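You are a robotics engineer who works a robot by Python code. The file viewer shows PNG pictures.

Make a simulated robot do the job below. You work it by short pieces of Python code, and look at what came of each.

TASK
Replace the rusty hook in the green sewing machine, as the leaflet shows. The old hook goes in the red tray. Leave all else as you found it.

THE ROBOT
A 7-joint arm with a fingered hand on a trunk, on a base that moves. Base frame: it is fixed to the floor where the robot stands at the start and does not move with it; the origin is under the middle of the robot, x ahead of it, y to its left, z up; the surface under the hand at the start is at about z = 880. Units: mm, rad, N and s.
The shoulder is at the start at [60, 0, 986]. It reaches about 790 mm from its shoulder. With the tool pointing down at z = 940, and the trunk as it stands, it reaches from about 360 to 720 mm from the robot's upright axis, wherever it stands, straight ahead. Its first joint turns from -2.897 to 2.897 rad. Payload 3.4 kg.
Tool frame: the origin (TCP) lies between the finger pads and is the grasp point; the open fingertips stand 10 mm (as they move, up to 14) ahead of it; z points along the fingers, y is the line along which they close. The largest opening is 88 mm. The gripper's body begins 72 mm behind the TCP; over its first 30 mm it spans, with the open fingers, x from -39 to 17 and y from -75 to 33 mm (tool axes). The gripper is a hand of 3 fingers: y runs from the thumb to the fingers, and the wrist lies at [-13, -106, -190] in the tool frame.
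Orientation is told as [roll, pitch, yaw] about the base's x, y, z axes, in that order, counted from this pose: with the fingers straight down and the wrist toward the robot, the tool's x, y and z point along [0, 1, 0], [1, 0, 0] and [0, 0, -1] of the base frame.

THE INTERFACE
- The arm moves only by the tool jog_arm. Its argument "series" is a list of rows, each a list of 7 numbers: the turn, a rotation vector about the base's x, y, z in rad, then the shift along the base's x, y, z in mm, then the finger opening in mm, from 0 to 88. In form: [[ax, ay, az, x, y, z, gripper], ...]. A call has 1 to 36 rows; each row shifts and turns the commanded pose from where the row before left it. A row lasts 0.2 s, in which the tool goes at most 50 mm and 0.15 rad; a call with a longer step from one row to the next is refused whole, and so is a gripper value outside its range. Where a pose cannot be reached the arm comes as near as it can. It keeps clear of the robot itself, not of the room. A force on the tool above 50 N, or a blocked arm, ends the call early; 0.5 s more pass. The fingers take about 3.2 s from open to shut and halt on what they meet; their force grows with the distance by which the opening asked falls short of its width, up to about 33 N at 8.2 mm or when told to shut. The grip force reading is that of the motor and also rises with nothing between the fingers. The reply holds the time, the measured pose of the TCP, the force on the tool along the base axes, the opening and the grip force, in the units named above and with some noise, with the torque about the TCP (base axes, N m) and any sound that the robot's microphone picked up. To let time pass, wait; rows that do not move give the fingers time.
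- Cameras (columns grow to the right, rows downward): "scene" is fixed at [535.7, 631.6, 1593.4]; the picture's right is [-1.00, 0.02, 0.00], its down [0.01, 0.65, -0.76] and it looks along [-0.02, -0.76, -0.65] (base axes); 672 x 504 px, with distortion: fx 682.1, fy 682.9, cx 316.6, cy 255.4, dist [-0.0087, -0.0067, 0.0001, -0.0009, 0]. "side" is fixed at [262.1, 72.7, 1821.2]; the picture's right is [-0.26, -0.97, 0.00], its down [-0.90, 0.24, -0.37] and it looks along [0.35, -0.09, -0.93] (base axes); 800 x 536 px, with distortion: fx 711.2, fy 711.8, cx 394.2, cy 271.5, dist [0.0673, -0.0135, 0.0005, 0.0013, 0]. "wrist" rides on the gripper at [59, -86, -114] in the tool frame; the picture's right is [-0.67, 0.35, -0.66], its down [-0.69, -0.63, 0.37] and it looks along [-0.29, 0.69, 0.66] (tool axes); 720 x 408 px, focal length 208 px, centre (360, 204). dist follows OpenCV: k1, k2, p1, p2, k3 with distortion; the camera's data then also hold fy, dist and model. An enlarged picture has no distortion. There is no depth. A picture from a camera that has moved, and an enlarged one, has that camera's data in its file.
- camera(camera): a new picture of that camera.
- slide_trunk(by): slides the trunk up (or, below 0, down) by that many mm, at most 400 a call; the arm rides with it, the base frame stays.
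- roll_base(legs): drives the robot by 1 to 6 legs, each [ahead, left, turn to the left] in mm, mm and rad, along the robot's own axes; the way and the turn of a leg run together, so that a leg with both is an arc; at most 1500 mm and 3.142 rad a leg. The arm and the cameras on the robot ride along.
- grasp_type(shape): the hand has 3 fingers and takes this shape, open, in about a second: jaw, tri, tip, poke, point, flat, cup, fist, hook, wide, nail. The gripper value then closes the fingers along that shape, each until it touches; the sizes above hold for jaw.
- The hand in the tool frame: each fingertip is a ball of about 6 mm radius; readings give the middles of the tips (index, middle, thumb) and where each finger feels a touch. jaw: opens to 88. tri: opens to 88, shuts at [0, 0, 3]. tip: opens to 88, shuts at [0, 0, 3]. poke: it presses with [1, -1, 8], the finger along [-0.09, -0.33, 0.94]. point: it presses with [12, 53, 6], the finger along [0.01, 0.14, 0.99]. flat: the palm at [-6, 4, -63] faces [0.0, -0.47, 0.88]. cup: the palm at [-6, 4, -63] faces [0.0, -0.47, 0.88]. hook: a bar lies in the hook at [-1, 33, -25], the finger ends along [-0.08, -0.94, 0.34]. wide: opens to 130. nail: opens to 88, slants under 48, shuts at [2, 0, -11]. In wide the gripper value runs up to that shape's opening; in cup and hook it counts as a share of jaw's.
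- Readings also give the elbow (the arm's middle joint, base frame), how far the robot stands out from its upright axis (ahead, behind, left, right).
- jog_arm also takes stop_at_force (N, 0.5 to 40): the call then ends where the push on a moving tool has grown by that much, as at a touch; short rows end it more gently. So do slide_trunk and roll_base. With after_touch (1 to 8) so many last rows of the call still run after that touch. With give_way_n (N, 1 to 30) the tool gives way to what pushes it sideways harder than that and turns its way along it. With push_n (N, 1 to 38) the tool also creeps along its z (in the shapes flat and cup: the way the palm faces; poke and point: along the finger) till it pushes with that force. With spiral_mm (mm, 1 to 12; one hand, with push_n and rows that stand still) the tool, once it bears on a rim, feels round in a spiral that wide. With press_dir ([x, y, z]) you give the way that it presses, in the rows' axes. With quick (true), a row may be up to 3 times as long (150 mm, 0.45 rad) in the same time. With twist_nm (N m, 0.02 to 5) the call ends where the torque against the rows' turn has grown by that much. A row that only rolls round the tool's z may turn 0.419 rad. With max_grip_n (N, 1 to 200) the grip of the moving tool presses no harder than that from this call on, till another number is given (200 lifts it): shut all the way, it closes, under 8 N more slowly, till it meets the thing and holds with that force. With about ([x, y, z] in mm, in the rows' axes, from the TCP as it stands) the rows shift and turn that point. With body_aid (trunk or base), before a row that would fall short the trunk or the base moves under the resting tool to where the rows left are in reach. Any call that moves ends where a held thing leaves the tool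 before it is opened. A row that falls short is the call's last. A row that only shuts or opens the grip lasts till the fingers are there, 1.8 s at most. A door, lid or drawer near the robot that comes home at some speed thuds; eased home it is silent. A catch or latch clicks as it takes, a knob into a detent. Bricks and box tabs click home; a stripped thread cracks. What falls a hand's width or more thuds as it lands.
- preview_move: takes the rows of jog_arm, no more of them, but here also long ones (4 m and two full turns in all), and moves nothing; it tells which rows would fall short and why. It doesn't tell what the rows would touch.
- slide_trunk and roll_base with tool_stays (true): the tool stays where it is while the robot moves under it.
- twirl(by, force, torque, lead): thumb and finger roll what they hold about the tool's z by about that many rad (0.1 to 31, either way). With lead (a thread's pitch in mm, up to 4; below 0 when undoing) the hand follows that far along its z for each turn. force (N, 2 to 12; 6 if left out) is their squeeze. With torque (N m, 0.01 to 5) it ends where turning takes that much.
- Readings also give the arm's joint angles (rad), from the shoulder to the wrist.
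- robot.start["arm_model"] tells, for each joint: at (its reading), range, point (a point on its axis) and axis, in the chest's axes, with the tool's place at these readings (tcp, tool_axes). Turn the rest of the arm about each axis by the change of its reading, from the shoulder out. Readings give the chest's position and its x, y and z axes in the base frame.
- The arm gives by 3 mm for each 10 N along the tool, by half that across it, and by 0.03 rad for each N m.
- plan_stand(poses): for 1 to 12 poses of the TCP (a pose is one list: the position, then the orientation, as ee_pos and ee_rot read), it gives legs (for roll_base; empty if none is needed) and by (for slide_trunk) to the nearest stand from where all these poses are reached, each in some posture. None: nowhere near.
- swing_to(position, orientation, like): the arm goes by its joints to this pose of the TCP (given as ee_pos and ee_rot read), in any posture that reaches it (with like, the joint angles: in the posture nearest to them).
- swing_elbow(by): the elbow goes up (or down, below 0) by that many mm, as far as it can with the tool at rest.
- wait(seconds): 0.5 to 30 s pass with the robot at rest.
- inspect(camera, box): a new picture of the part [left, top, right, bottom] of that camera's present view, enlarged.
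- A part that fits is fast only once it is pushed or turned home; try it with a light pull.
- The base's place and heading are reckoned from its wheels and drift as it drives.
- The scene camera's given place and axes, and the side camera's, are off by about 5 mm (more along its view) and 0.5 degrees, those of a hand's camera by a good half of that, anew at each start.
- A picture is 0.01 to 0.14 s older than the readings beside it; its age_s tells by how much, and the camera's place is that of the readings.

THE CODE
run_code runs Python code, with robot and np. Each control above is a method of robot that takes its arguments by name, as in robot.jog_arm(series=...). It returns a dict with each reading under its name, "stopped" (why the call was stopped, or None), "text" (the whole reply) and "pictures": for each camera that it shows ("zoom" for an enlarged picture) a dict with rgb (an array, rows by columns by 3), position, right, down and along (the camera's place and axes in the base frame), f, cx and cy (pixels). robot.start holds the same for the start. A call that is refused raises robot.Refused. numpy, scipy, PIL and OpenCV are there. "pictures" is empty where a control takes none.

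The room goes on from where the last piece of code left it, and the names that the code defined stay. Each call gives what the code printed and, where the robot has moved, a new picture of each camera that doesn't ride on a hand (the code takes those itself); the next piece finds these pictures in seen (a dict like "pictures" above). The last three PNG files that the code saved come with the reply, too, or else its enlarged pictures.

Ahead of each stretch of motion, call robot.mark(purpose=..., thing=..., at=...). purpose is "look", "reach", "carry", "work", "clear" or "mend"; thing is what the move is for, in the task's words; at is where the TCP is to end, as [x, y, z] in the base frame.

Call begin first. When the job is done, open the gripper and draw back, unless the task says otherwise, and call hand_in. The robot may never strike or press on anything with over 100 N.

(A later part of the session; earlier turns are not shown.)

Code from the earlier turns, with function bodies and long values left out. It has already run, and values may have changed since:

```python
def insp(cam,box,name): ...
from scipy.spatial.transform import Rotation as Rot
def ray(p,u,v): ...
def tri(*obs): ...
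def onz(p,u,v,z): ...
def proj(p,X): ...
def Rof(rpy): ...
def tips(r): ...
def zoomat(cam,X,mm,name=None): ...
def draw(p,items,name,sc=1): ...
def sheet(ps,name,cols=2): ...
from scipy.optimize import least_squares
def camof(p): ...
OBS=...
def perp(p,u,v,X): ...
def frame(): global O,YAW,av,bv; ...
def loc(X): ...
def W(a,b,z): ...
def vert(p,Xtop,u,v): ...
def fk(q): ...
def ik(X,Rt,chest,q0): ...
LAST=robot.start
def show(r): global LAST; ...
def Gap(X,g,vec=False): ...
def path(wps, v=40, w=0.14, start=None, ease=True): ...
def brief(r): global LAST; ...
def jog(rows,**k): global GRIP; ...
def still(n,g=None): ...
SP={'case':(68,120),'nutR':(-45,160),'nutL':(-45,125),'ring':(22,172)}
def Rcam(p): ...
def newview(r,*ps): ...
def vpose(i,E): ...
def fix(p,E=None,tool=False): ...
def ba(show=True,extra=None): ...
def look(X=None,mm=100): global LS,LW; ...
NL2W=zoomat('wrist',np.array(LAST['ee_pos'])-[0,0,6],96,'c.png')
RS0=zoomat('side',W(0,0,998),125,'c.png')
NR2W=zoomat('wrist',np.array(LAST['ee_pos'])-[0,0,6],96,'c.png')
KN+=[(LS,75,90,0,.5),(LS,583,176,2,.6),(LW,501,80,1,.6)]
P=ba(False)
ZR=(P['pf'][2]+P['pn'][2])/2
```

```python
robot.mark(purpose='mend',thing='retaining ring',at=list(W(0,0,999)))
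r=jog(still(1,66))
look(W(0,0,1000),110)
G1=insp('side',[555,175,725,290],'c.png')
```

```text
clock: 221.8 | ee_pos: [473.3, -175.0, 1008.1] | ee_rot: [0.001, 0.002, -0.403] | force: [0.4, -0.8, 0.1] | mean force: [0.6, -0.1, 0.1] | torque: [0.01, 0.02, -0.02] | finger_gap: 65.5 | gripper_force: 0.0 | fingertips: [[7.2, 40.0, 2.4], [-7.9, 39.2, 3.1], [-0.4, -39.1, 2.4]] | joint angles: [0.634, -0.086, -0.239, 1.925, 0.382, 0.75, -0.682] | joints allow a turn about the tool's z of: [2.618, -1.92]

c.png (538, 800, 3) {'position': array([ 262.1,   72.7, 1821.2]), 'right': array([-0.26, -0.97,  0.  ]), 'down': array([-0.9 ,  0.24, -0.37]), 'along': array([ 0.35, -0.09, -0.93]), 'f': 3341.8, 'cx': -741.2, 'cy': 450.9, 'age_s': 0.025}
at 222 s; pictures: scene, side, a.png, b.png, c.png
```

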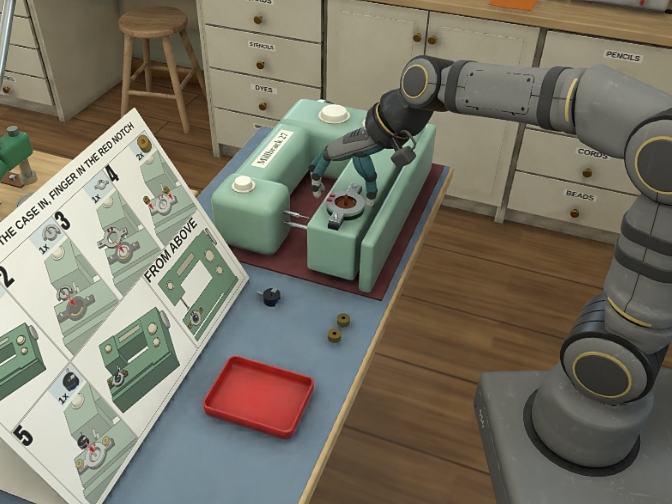

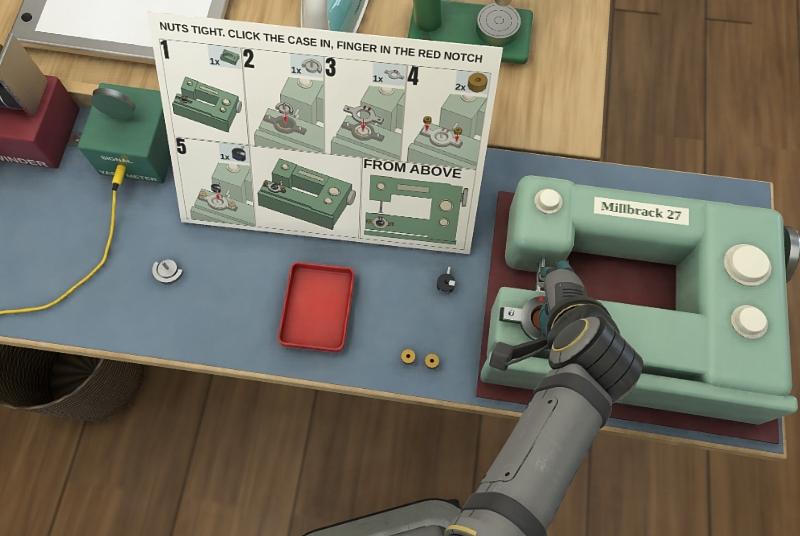

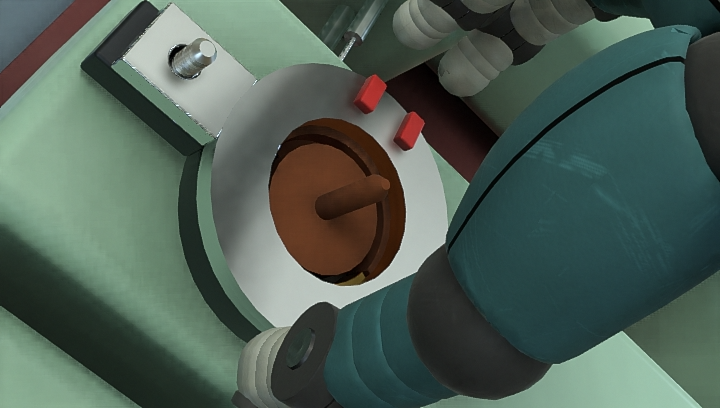

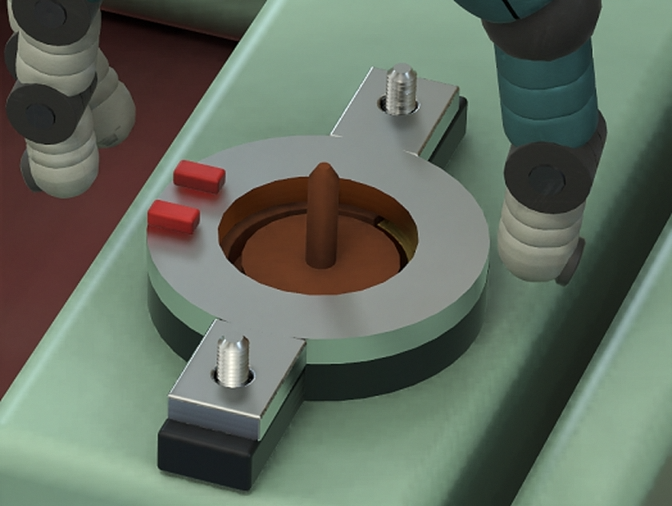

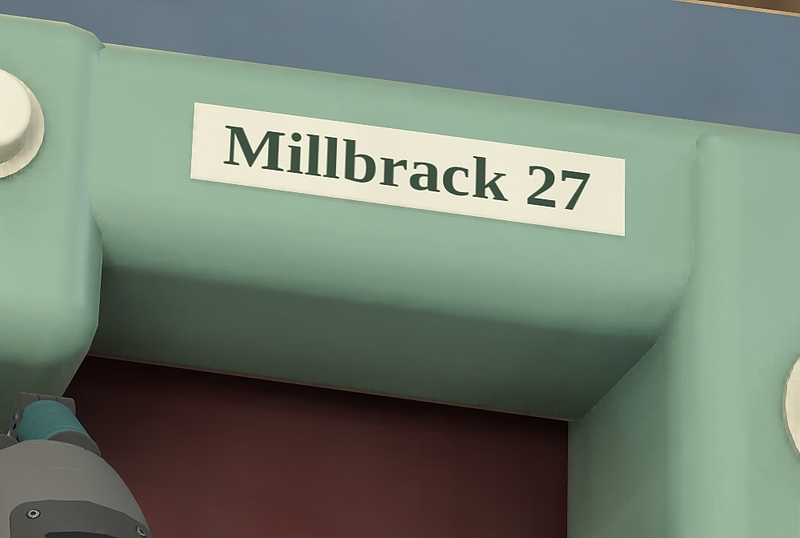

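```python
def ori(yaw,tb=0,ta=0): return (Rot.from_rotvec(tb*bv+ta*av)*Rot.from_euler('z',yaw)).as_euler('xyz')
ORI_R=ori(YAW+0.01,-0.02)
r=jog(path([(W(0.6,0,997.6),ORI_R,66)],v=8),stop_at_force=4)
r=jog(still(3,40),max_grip_n=12)
look(W(0,0,1000),110)
```

```text
clock: 222.9 | ee_pos: [472.6, -173.2, 997.3] | ee_rot: [-0.001, -0.018, -0.392] | force: [0.6, 0.9, -0.6] | torque: [0.0, 0.01, -0.01] | finger_gap: 65.2 | gripper_force: 0.0 | fingertips: [[7.3, 38.8, 3.0], [-7.7, 39.7, 3.2], [0.3, -40.0, 2.3]] | joint angles: [0.628, -0.094, -0.25, 1.977, 0.429, 0.7, -0.744] | joints allow a turn about the tool's z of: [2.793, -1.92]

clock: 224.3 | ee_pos: [472.3, -173.0, 997.6] | ee_rot: [0.0, -0.019, -0.392] | force: [-0.9, 0.4, 0.1] | mean force: [-0.89, 0.58, -0.07] | torque: [0.05, 0.04, -0.04] | finger_gap: 48.5 | gripper_force: 11.8 | fingertips: [[7.5, 29.0, 3.0], [-8.5, 30.1, 2.6], [1.1, -31.9, 3.0]] | touch: [[7.8, 25.6, 1.0], [-7.5, 25.5, 3.1], [-0.2, -28.3, 3.1]] | joint angles: [0.628, -0.096, -0.25, 1.977, 0.428, 0.7, -0.742] | joints allow a turn about the tool's z of: [2.793, -1.92]
at 224 s; pictures: scene, side, a.png, b.png
```

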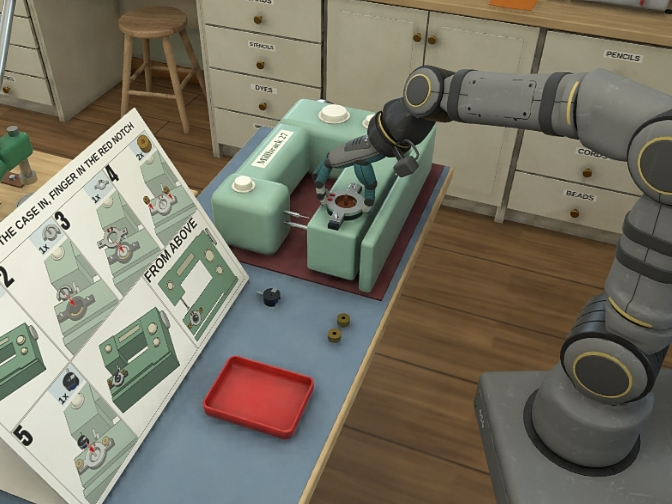

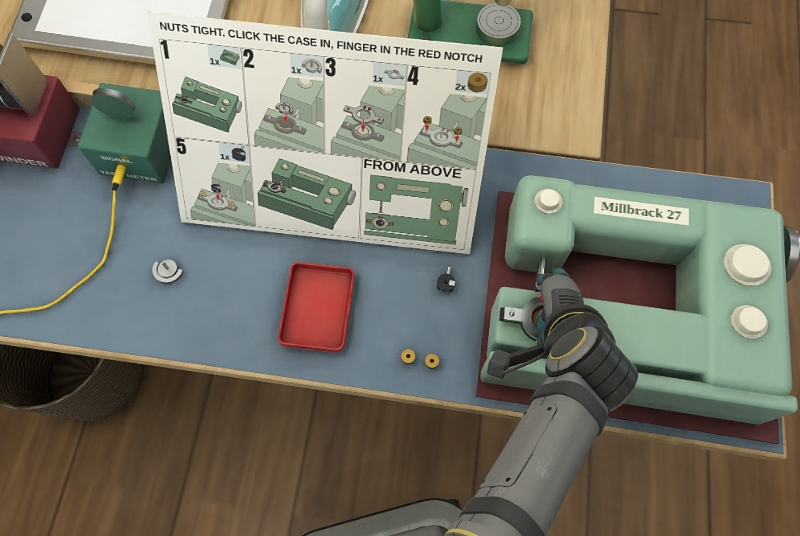

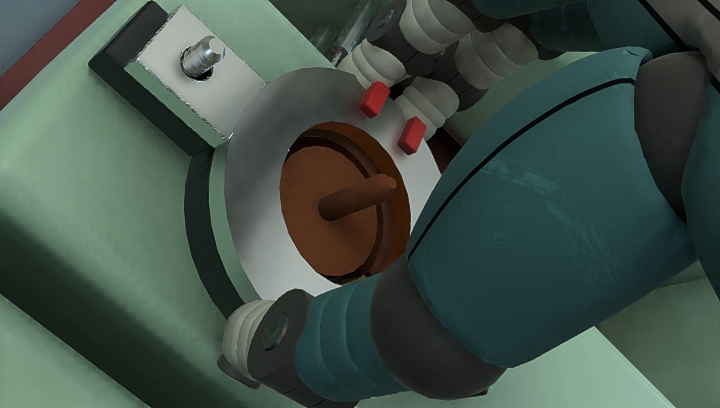

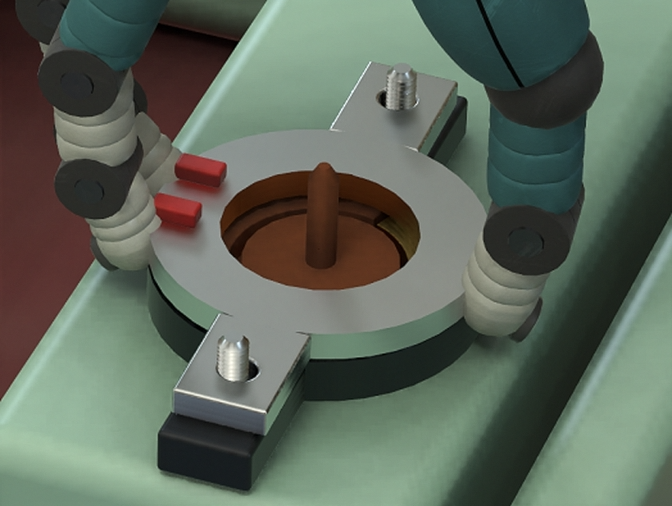

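```python
RG0=dict(LAST);RG0W=LW;RG0S=LS
robot.mark(purpose='carry',thing='retaining ring',at=list(W(-45,142,899)))
r=jog([[0,0,-0.022,-0.4,0,1.5,40],[0,0,-0.006,-0.4,0,2.5,40]]+[[0,0,0,0,0,3,40]]*3+[[0,0,0,0,0,5,40]]*4,stop_at_force=7)
look(W(0,0,1015),120)
NS=zoomat('side',W(-45,142,893),80,'c.png');NC=zoomat('scene',W(-45,142,893),80);sheet([NS,NC],'c.png')
```

```text
clock: 226.6 | ee_pos: [470.8, -174.2, 1029.6] | ee_rot: [-0.001, -0.021, -0.419] | force: [0.3, 0.0, -0.7] | torque: [-0.03, 0.01, -0.03] | finger_gap: 48.8 | gripper_force: 12.0 | fingertips: [[7.5, 29.0, 3.0], [-8.5, 30.1, 2.6], [0.4, -31.2, 2.6]] | touch: [[6.5, 25.7, 1.3], [-7.4, 26.7, 2.3], [-1.7, -28.0, 3.7]] | joint angles: [0.635, -0.122, -0.234, 1.899, 0.354, 0.782, -0.635] | joints allow a turn about the tool's z of: [2.443, -1.745]
at 227 s; pictures: scene, side, a.png, b.png, c.png
```

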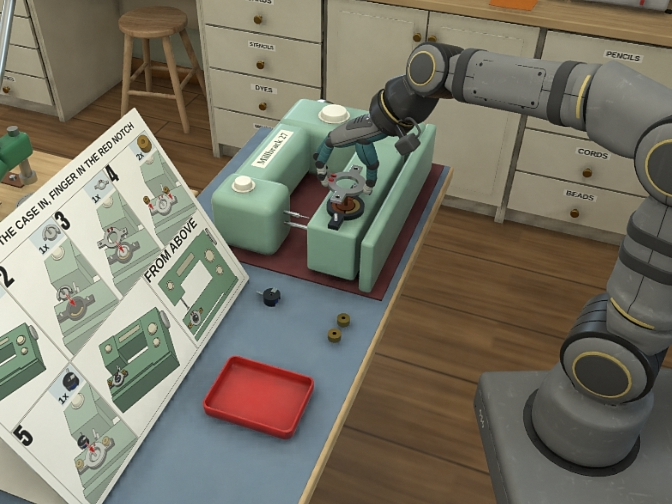

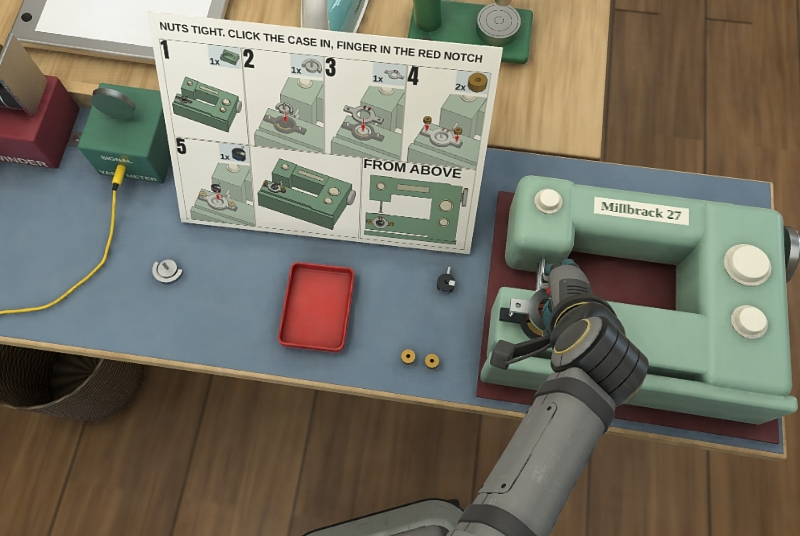

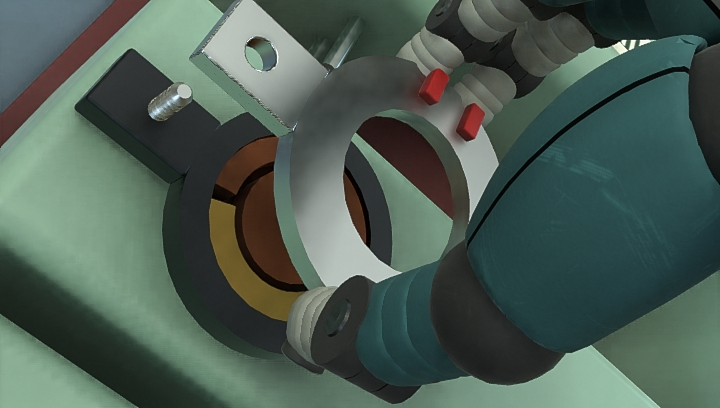

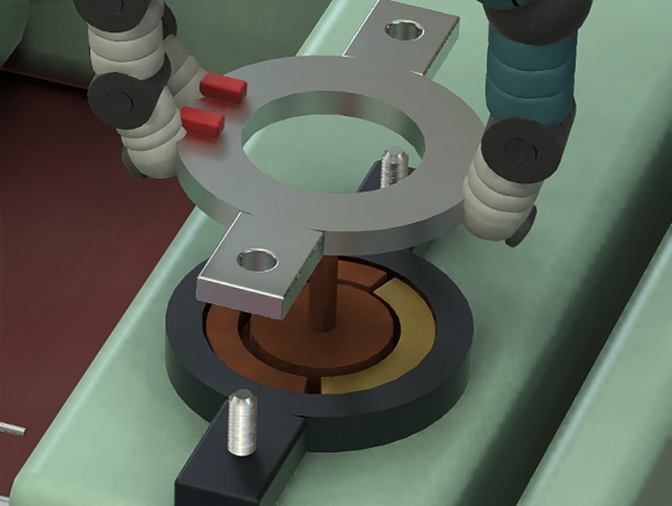

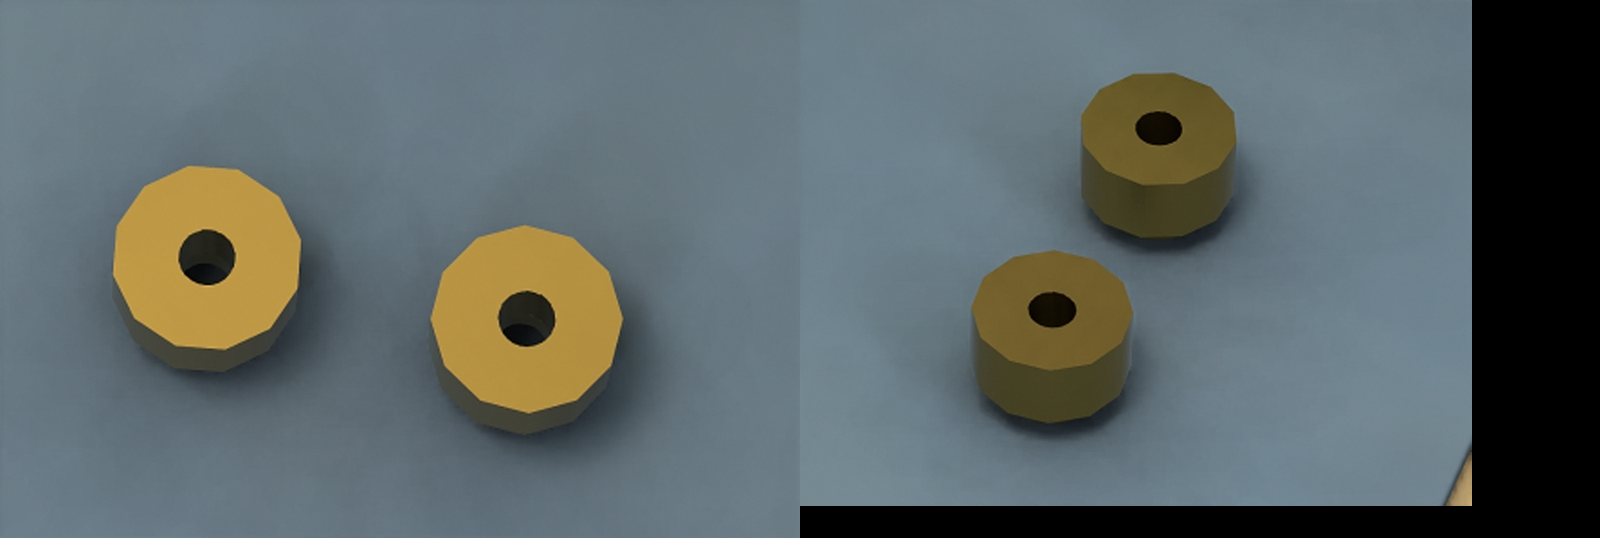

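```python
nl=tri((fix(NS),527,318.5),(fix(NC),359,128.5),(fix(NL2W),381.5,189));nr=tri((fix(NS),207,257),(fix(NC),252,310),(fix(NR2W),376.5,180.5));print(nl,nr,loc(nl[0]),loc(nr[0]))
def fitpose(ptobs,circobs,X0,yaw0,prior=0.1):
    def un(x): return x[:3],(Rot.from_rotvec([x[3],x[4],0])*Rot.from_euler('z',x[5])).as_matrix()
    fp={id(o[0]):fix(o[0]) for o in ptobs+circobs}
    def f(x):
        X,R=un(x);r=[x[3]/prior*.2,x[4]/prior*.2,(x[5]-yaw0)*.01]
        for p,u,v,m in ptobs: r+=list(perp(fp[id(p)],u,v,X+R@np.array(m,float)))
        for p,u,v,rad,z in circobs:
            o,d=ray(fp[id(p)],u,v);o=R.T@(o-X);d=R.T@d;q=o+d*(z-o[2])/d[2];r.append((np.hypot(*q[:2])-rad)*.7)
        return np.array(r)
    s=least_squares(f,[*X0,0,0,yaw0]);X,R=un(s.x)
    print('pos',X,'loc',loc(X),'yaw-YAW %.3f'%(s.x[5]-YAW),'tilt about a %.3f, b %.3f'%(np.array([*s.x[3:5],0])@av,np.array([*s.x[3:5],0])@bv),'res',s.fun[3:])
    return X,R
RX,RR_=fitpose([(LW,261,53,(0,40,0)),(LW,191,53,(-7.7,49,0)),(LS,257,259,(0,40,0)),(LS,405,30,(0,-40,0)),(LS,197,278,(7.7,49,0)),(LS,283,295,(-7.7,49,0)),(LS,460,15,(-7.7,-49,0))],
 [(LS,333,91,16.3,0),(LS,333,193,16.3,0),(LS,241,141,16.3,0),(LS,426,143,16.3,0),(LW,344,170,16.3,0),(LW,395,109,16.3,0),(LW,470,205,16.3,0),(LW,385,56,28,0),(LW,291,170,28,0),(LS,340,231,28,0)],W(0,0,1028),YAW)
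print(RX-LAST['ee_pos'])
```

```text
(array([478.9, -39.3, 893.9]), [0.19, 0.54, 0.65]) (array([492.78, -10.23, 893.11]), [0.23, 0.22, 0.42]) [-46.48 126.61 893.9 ] [-45.09 158.79 893.11]
pos [ 470.45 -176.37 1030.42] loc [  -0.61   -2.84 1030.42] yaw-YAW 0.021 tilt about a 0.027, b -0.018 res [ 0.01 -0.05  1.7  -0.86  0.48  0.36 -0.01 -0.07  0.53  0.12  0.31  0.7
  0.01 -0.15  0.09 -0.14  0.24 -0.01 -0.02 -0.19  0.09 -0.37 -0.17 -0.19]
[-0.35 -2.17  0.82]
at 227 s; pictures: none, as the robot has not moved
```

```python
ORI_R=ori(-0.42,-0.015,-0.008)
RP=(nl[0]+nr[0])/2+[0.3,1.5,0]
def Z(X,z): return np.array([X[0],X[1],z],float)
rows=path([(W(-32,108,1032),ORI_R,40),(W(-44,140,995),ORI_R,40),(Z(RP,950),ORI_R,40),(Z(RP,903),ORI_R,40)],v=35)
pv=robot.preview_move(series=rows)['text'];print(len(rows),pv);assert pv.startswith('every')
r=jog(rows)
r=jog([[0,0,0,0,0,-1.2,40]]*9,stop_at_force=1.8)
look(None,120)
HS0=zoomat('side',W(0,0,995),75,'c.png')
```

```text
9 every row is in reach
fingertips at the last pose, as now bent (base frame): [[517.0, -26.0, 901.0], [511.0, -41.0, 901.0], [459.0, -9.0, 900.0]]
clock: 229.0 | ee_pos: [486.0, -20.5, 905.3] | ee_rot: [-0.005, -0.015, -0.42] | force: [0.3, 0.6, -0.5] | torque: [-0.03, -0.01, -0.02] | finger_gap: 48.8 | gripper_force: 12.1 | fingertips: [[7.5, 29.0, 3.0], [-8.5, 30.1, 2.6], [0.4, -31.2, 2.6]] | touch: [[7.5, 26.1, 1.6], [-7.2, 27.1, 3.1], [-0.8, -28.2, 2.4]] | joint angles: [0.571, -0.284, 0.155, 2.473, 0.106, 0.291, -0.079] | joints allow a turn about the tool's z of: [3.491, 0.0]

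clock: 231.2 | ee_pos: [486.2, -22.3, 897.2] | ee_rot: [-0.005, -0.017, -0.42] | force: [1.0, 0.0, 0.0] | torque: [0.01, 0.03, 0.07] | finger_gap: 47.9 | gripper_force: 12.0 | fingertips: [[7.5, 29.0, 3.0], [-8.5, 30.1, 2.6], [0.4, -31.2, 2.6]] | touch: [[7.0, 26.3, 1.7], [-6.4, 27.4, 2.8], [-0.5, -27.2, 3.4]] | joint angles: [0.569, -0.269, 0.155, 2.485, 0.106, 0.264, -0.08] | joints allow a turn about the tool's z of: [0.0, 0.0] | stopped in row 9: the force on the tool changed by as much as was asked; the commanded pose now lies on the row's line, as far along as the tool got
at 231 s; pictures: scene, side, a.png, b.png, c.png
```

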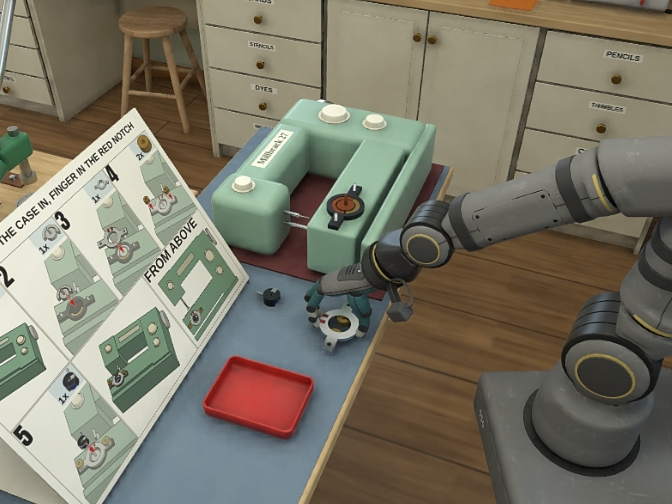

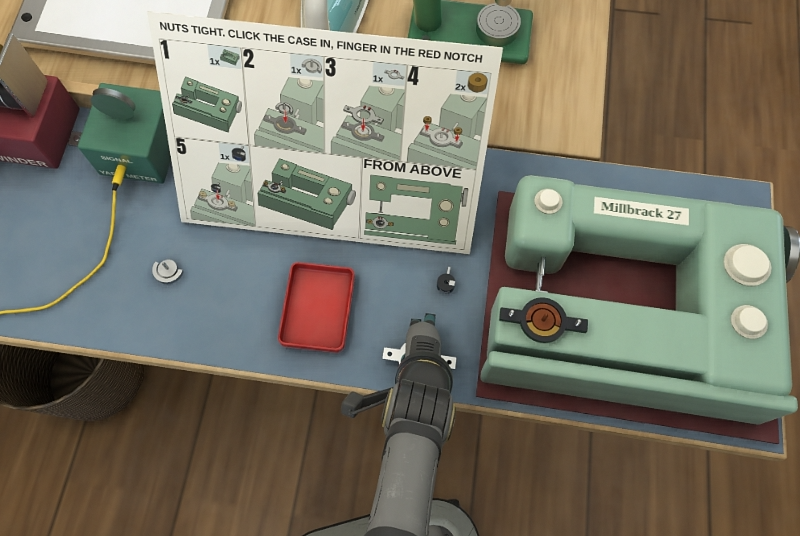

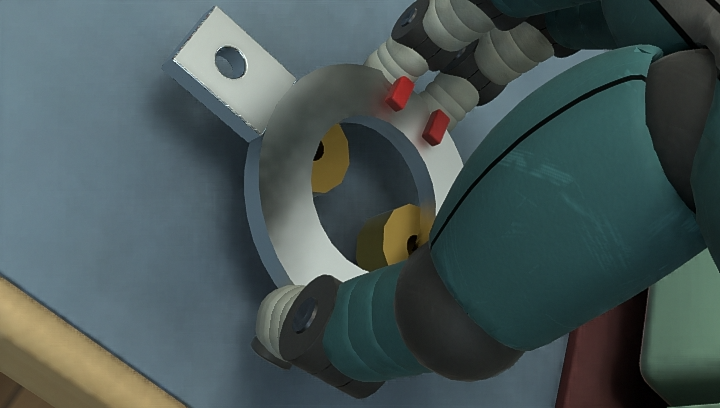

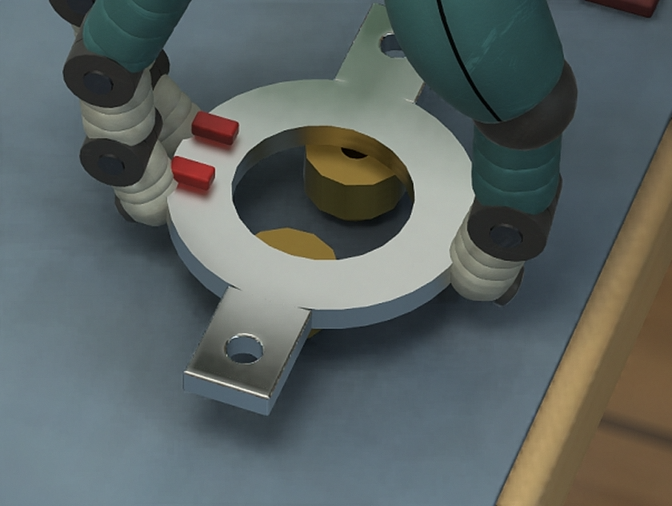

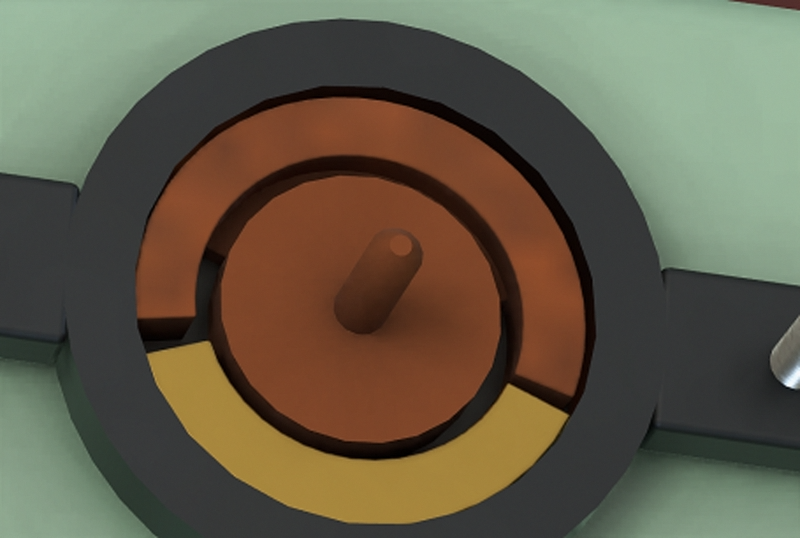

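```python
RG1=dict(LAST)
robot.mark(purpose='clear',thing='retaining ring',at=list(Z(RP,930)))
r=jog(still(1,66))
RG2=dict(LAST)
look(None,120);RG2W=LW;RG2S=LS
h=fix(HS0)
def pol(X): l=loc(X);return (round(float(np.hypot(*l[:2])),1),round(float(np.degrees(np.arctan2(l[1],l[0]))),1))
print('crescent',[pol(onz(h,u,v,992.7)) for u,v in[(138,318),(195,317),(520,374),(578,398),(350,97),(350,156)]])
print('driver',[pol(onz(h,u,v,992.7)) for u,v in[(147,353),(208,341),(511,383),(568,414),(375,460)]])
print('race',[pol(onz(h,u,v,993.3)) for u,v in[(350,86),(135,285),(595,315),(385,524),(345,18)]])
print('disc',[pol(onz(h,u,v,992.7)) for u,v in[(220,295),(502,320),(360,176),(365,443)]])
```

```text
clock: 232.6 | ee_pos: [485.9, -22.4, 897.3] | ee_rot: [-0.005, -0.017, -0.42] | force: [-0.1, 0.8, -1.1] | mean force: [0.3, -0.04, 0.25] | torque: [0.03, 0.0, 0.0] | finger_gap: 66.3 | gripper_force: 0.1 | fingertips: [[7.6, 39.6, 3.2], [-8.6, 39.2, 3.4], [-0.4, -39.9, 2.9]] | joint angles: [0.569, -0.269, 0.152, 2.485, 0.108, 0.264, -0.084] | joints allow a turn about the tool's z of: [0.0, 0.0]

crescent [(21.3, 103.2), (16.0, 104.3), (15.6, -108.5), (21.3, -107.7), (20.1, 8.1), (14.2, 9.7)]
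driver [(21.2, 112.5), (15.4, 113.4), (15.3, -112.9), (21.2, -112.7), (15.5, -172.1)]
race [(21.0, 8.3), (21.4, 95.0), (21.3, -85.6), (21.8, -171.0), (27.8, 8.3)]
disc [(13.4, 96.2), (12.8, -89.8), (12.3, 6.2), (13.8, -175.5)]
at 233 s; pictures: scene, side, a.png, b.png
```

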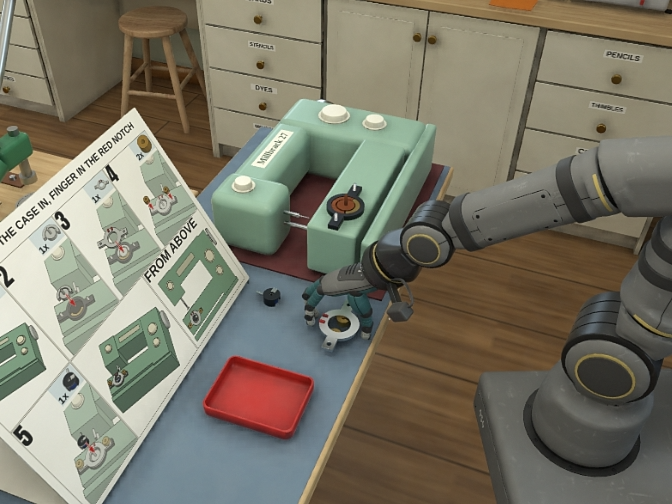

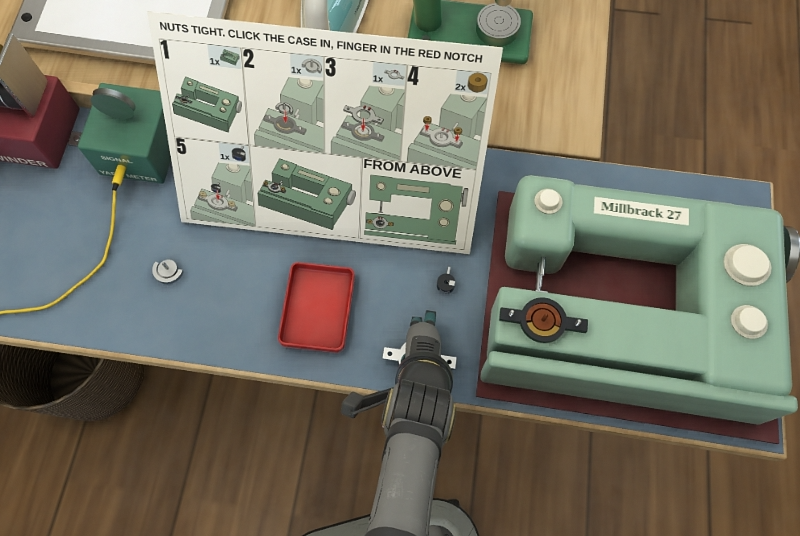

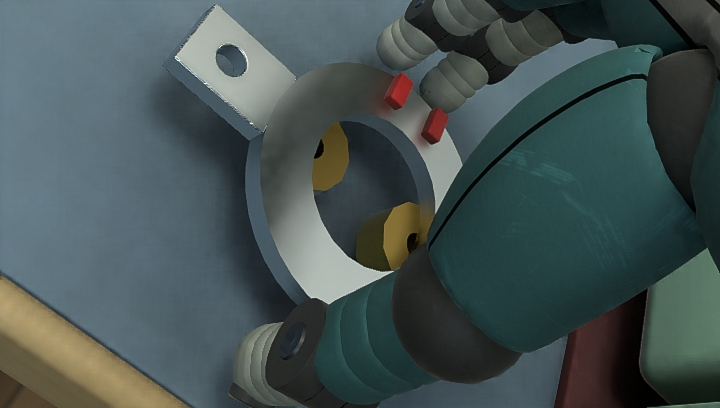

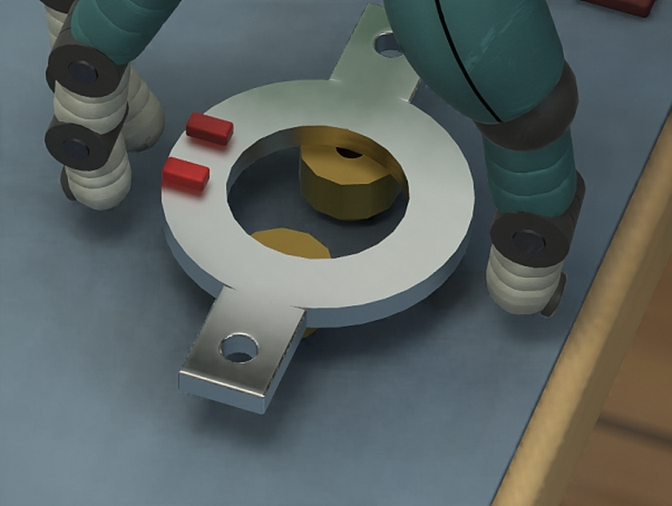

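```python
p=np.array(LAST['ee_pos'])
r=jog(path([(p+[0,0,45],LAST['ee_rot'],70)],v=25))
robot.mark(purpose='reach',thing='rusty hook',at=list(W(0,0,1005)))
r=brief(robot.grasp_type(shape='tip'));GRIP=88
YH=-1.95;PIN=W(-0.4,0.1,0)
rows=path([(W(-38,122,1010),YAW-.4,66),(W(-22,70,1040),YAW-.9,44),(Z(PIN,1040),YH+.1,20),(Z(PIN,1025),YH,16)])
pv=robot.preview_move(series=rows)['text'];print(len(rows),pv);assert pv.startswith('every')
r=jog(rows+still(1,16))
look(W(0,0,1008),80)
```

```text
clock: 233.8 | ee_pos: [486.5, -21.1, 942.8] | ee_rot: [-0.005, -0.017, -0.42] | force: [0.0, 1.4, -0.3] | torque: [0.01, 0.0, 0.0] | finger_gap: 70.4 | gripper_force: 0.1 | fingertips: [[7.3, 40.7, 2.5], [-7.5, 40.5, 3.6], [0.5, -41.5, 3.1]] | joint angles: [0.569, -0.361, 0.147, 2.4, 0.101, 0.44, -0.072] | joints allow a turn about the tool's z of: [3.491, -2.967]

clock: 234.7 | ee_pos: [486.3, -21.6, 943.0] | ee_rot: [-0.005, -0.017, -0.42] | force: [0.0, -0.7, 0.2] | torque: [0.01, 0.01, 0.03] | finger_gap: 82.4 | gripper_force: 0.1 | fingertips: [[-0.9, 49.4, 1.7], [-8.1, -2.5, -37.8], [-0.1, -50.5, 1.2]] | joint angles: [0.567, -0.363, 0.143, 2.402, 0.101, 0.44, -0.075]

13 every row is in reach
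fingertips at the last pose, as now bent (base frame): [[454.0, -220.0, 1021.0], [466.0, -168.0, 1061.0], [491.0, -128.0, 1023.0]]
clock: 238.1 | ee_pos: [472.8, -176.5, 1025.1] | ee_rot: [-0.001, -0.003, -1.946] | force: [0.0, 0.5, 0.6] | torque: [0.01, 0.01, 0.0] | finger_gap: 14.3 | gripper_force: 0.0 | fingertips: [[1.3, 9.7, 3.7], [-8.1, -2.7, -39.9], [0.2, -12.2, 2.2]] | joint angles: [1.131, 0.148, 0.705, 1.649, -0.756, 1.4, 1.658] | joints allow a turn about the tool's z of: [0.873, -3.316]
at 238 s; pictures: scene, side, a.png, b.png
```

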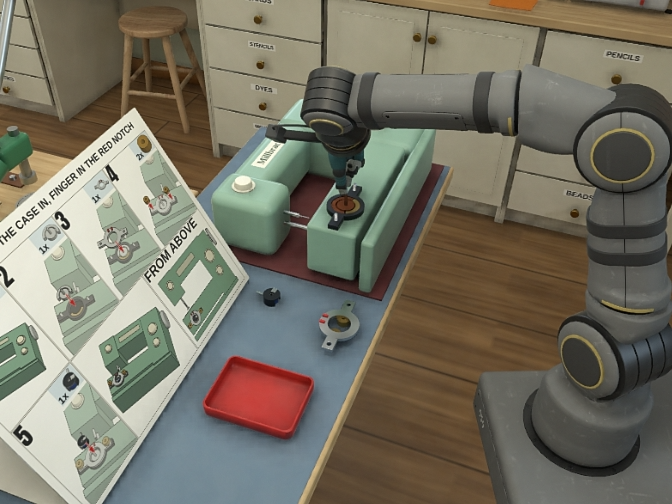

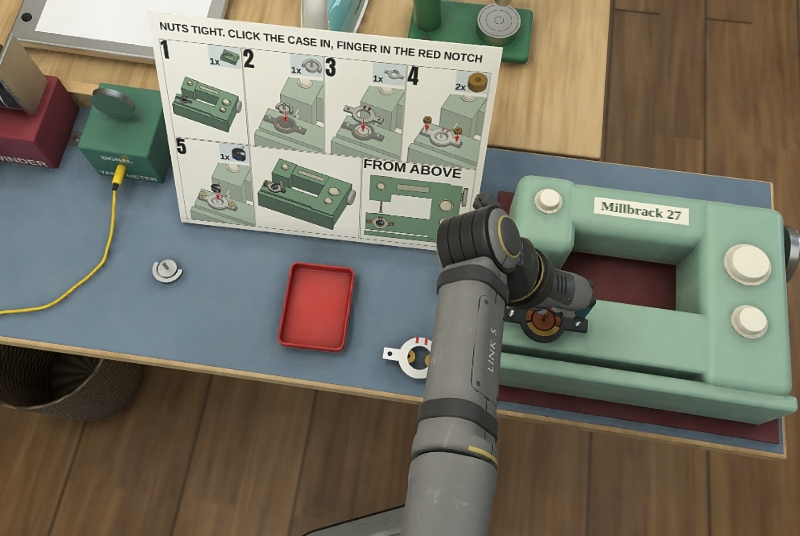

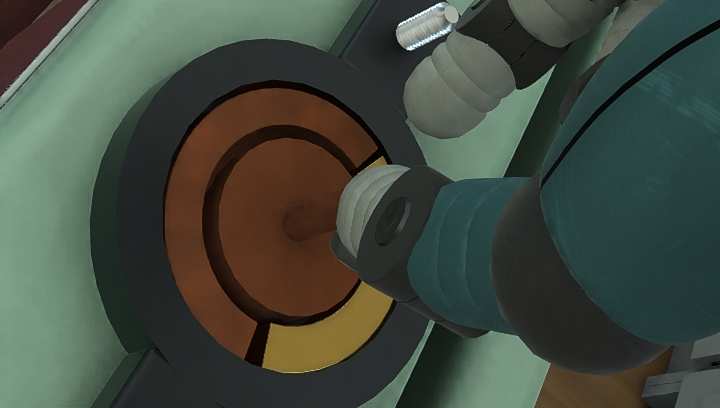

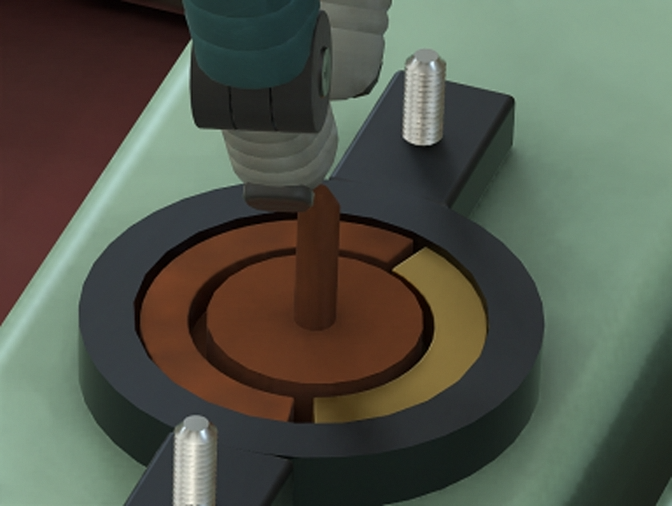

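```python
def circ(p,uv,z):
    Q=np.array([onz(fix(p),u,v,z)[:2] for u,v in uv]);s=least_squares(lambda x:np.hypot(*(Q-x[:2]).T)-x[2],[*Q.mean(0),15]);print('circle',s.x,s.fun);return s.x
c1=circ(LW,[(219,222),(283,139),(295,317),(240,290),(238,162),(335,160)],992.7);print(PIN,proj(fix(LW),P['sR']))
T=tips(LAST);print(proj(fix(LS),T[2]))
tgt=Z(PIN,1005.5)-Rof([0,0,YH])@[0.5,-0.3,0]
tgt[:2]+=0.5*(c1[:2]-PIN[:2]);print(tgt)
assert np.linalg.norm(c1[:2]-PIN[:2])<2
r=jog(path([(Z(tgt,1019),YH,16),(tgt,YH,16)],v=10)+still(1),stop_at_force=4)
look(W(0,0,1002),80)
```

```text
circle [ 471.88 -172.85   13.04] [-0.25  0.1  -0.12  0.29  0.02 -0.03]
[ 471.79 -173.75    0.  ] [450.43  12.71]
[277.07 151.23]
[ 471.26 -173.39 1005.5 ]
clock: 239.5 | ee_pos: [472.5, -171.3, 1003.4] | ee_rot: [-0.005, 0.002, -1.953] | force: [0.2, 0.0, -0.6] | torque: [0.02, -0.03, 0.01] | finger_gap: 15.8 | gripper_force: 0.1 | fingertips: [[0.0, 14.1, 3.0], [-8.1, -2.7, -39.9], [0.3, -14.7, 1.8]] | joint angles: [1.121, 0.152, 0.7, 1.71, -0.759, 1.36, 1.709] | joints allow a turn about the tool's z of: [1.047, -3.491]
at 240 s; pictures: scene, side, a.png, b.png
```

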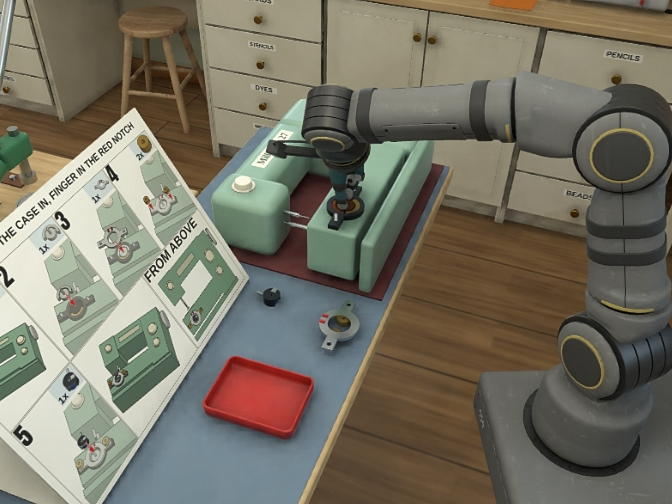

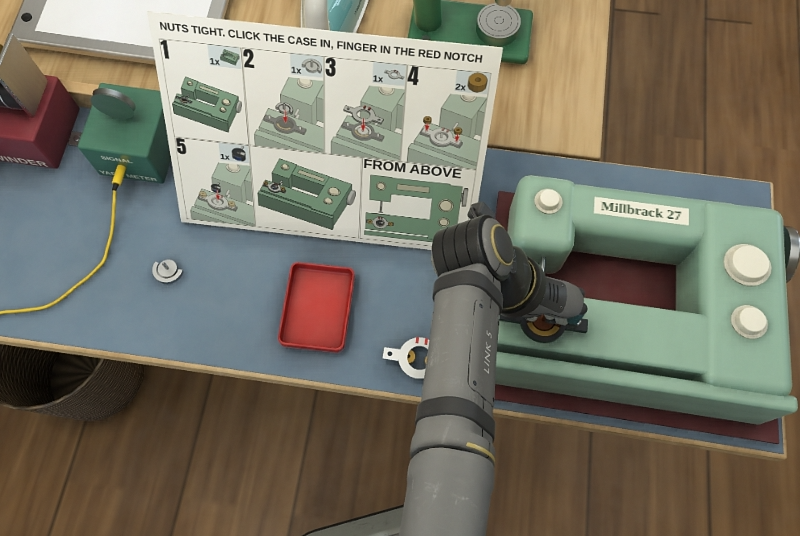

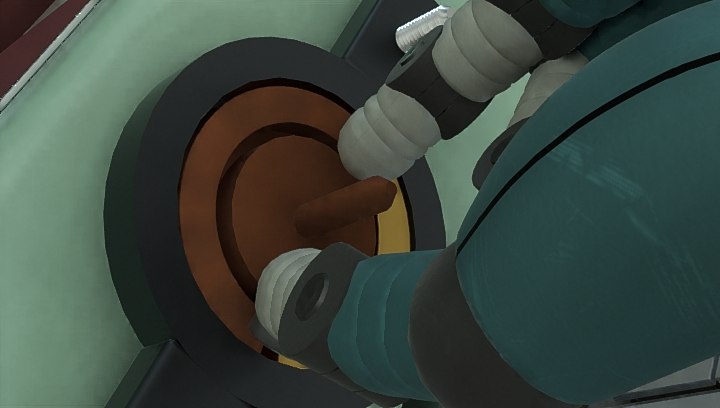

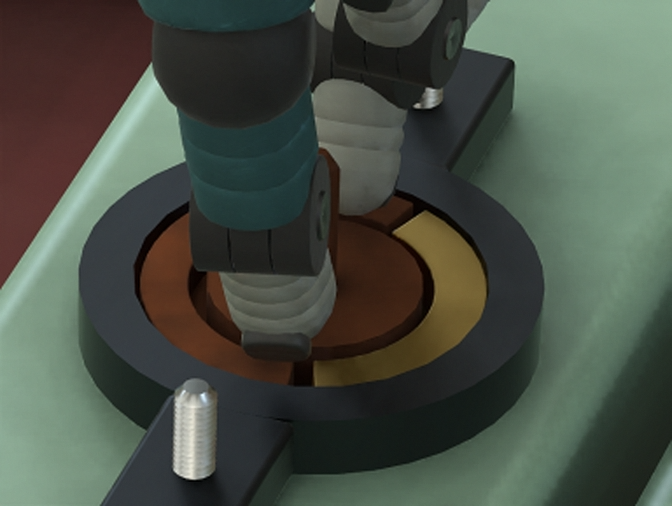

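```python
import re,ast
def cmdpose():
    out=[]
    for k in range(5):
        d=(k-2)*0.2
        t=robot.preview_move(series=[[0,0,0,d,d,d,GRIP]])['text'];F=np.array(ast.literal_eval(re.search(r'\(base frame\): (\[\[.*\]\])',t).group(1)))
        out.append((F-np.array(LAST['fingertips'])@Rof(LAST['ee_rot']).T).mean(0)-d)
    return np.mean(out,0)
print(cmdpose(),LAST['ee_pos'])
r=jog([[0,0,0,-0.9,-1.8,1.2,12]]+still(3,0),max_grip_n=10)
print(cmdpose())
look(W(0,0,1002),80)
```

```text
[ 470.82 -170.75 1003.82] [472.5, -171.3, 1003.4]
clock: 241.4 | ee_pos: [470.4, -173.3, 1005.2] | ee_rot: [-0.005, 0.002, -1.953] | force: [-1.0, -1.0, -0.9] | mean force: [-0.42, -0.39, 0.11] | torque: [-0.03, -0.02, 0.0] | finger_gap: 0.0 | gripper_force: 4.8 | fingertips: [[1.8, 4.6, 4.5], [-8.5, -3.2, -44.9], [-0.2, -6.9, 2.3]] | touch: [[2.3, 2.7, 3.7], -, [0.6, -2.8, 3.0]] | joint angles: [1.124, 0.15, 0.696, 1.707, -0.757, 1.36, 1.702] | joints allow a turn about the tool's z of: [1.047, -3.491]

[ 469.8  -172.91 1005.29]
at 241 s; pictures: scene, side, a.png, b.png
```

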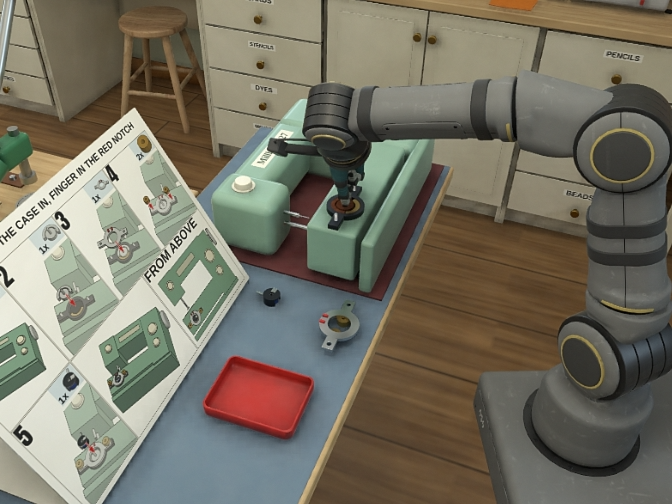

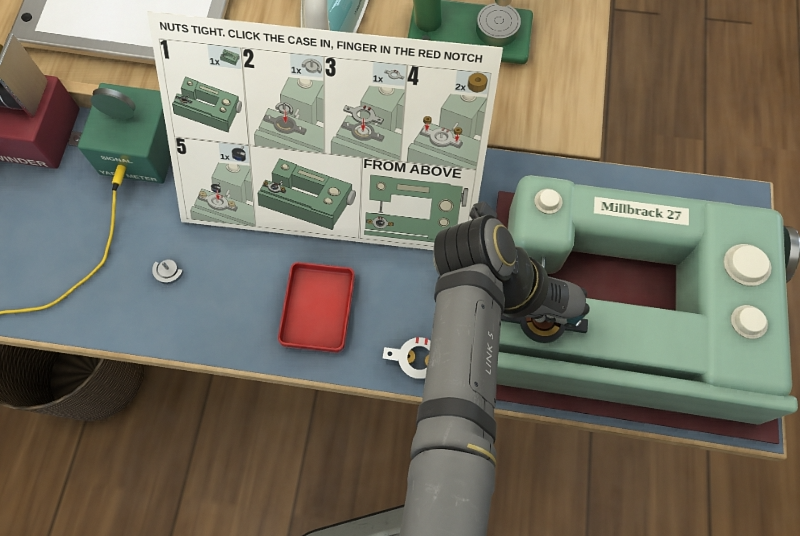

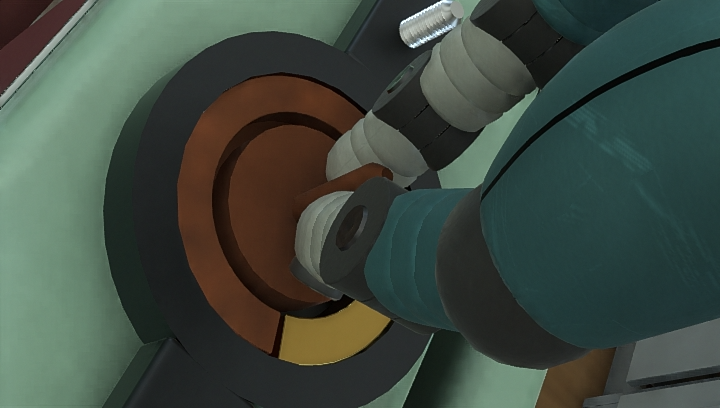

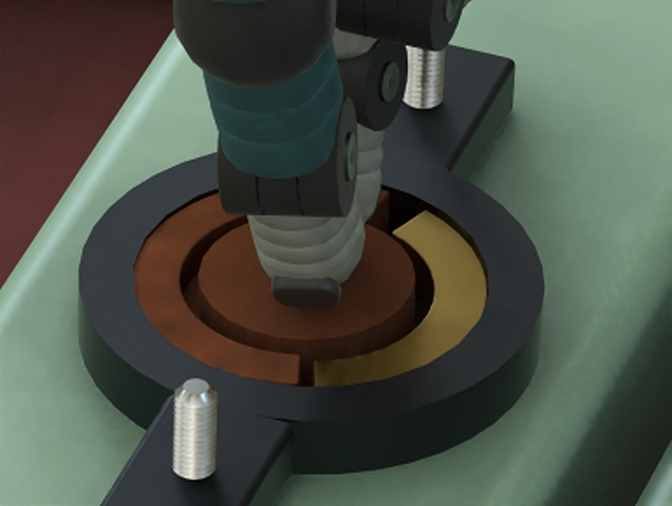

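```python
OH0=dict(LAST);OH0W=LW
TRAY=np.array([590,92,0.])
robot.mark(purpose='carry',thing='rusty hook',at=list(Z(TRAY,903)))
r=jog([[0,0,0,0,0,3,0]]*4+[[0,0,0,0,0,5,0]]*5,stop_at_force=4)
look(W(0,0,1028),90)
```

```text
clock: 243.7 | ee_pos: [469.7, -173.4, 1041.0] | ee_rot: [-0.003, 0.004, -1.953] | force: [0.6, 0.0, 0.2] | torque: [-0.01, 0.0, 0.02] | finger_gap: 0.0 | gripper_force: 4.7 | fingertips: [[1.8, 4.6, 4.5], [-7.4, -3.7, -47.6], [1.0, -8.1, 2.6]] | touch: [[2.2, 1.1, 3.9], -, [2.8, -2.9, 4.1]] | joint angles: [1.117, 0.129, 0.688, 1.607, -0.731, 1.44, 1.62] | joints allow a turn about the tool's z of: [0.698, -3.316]
at 244 s; pictures: scene, side, a.png, b.png
```

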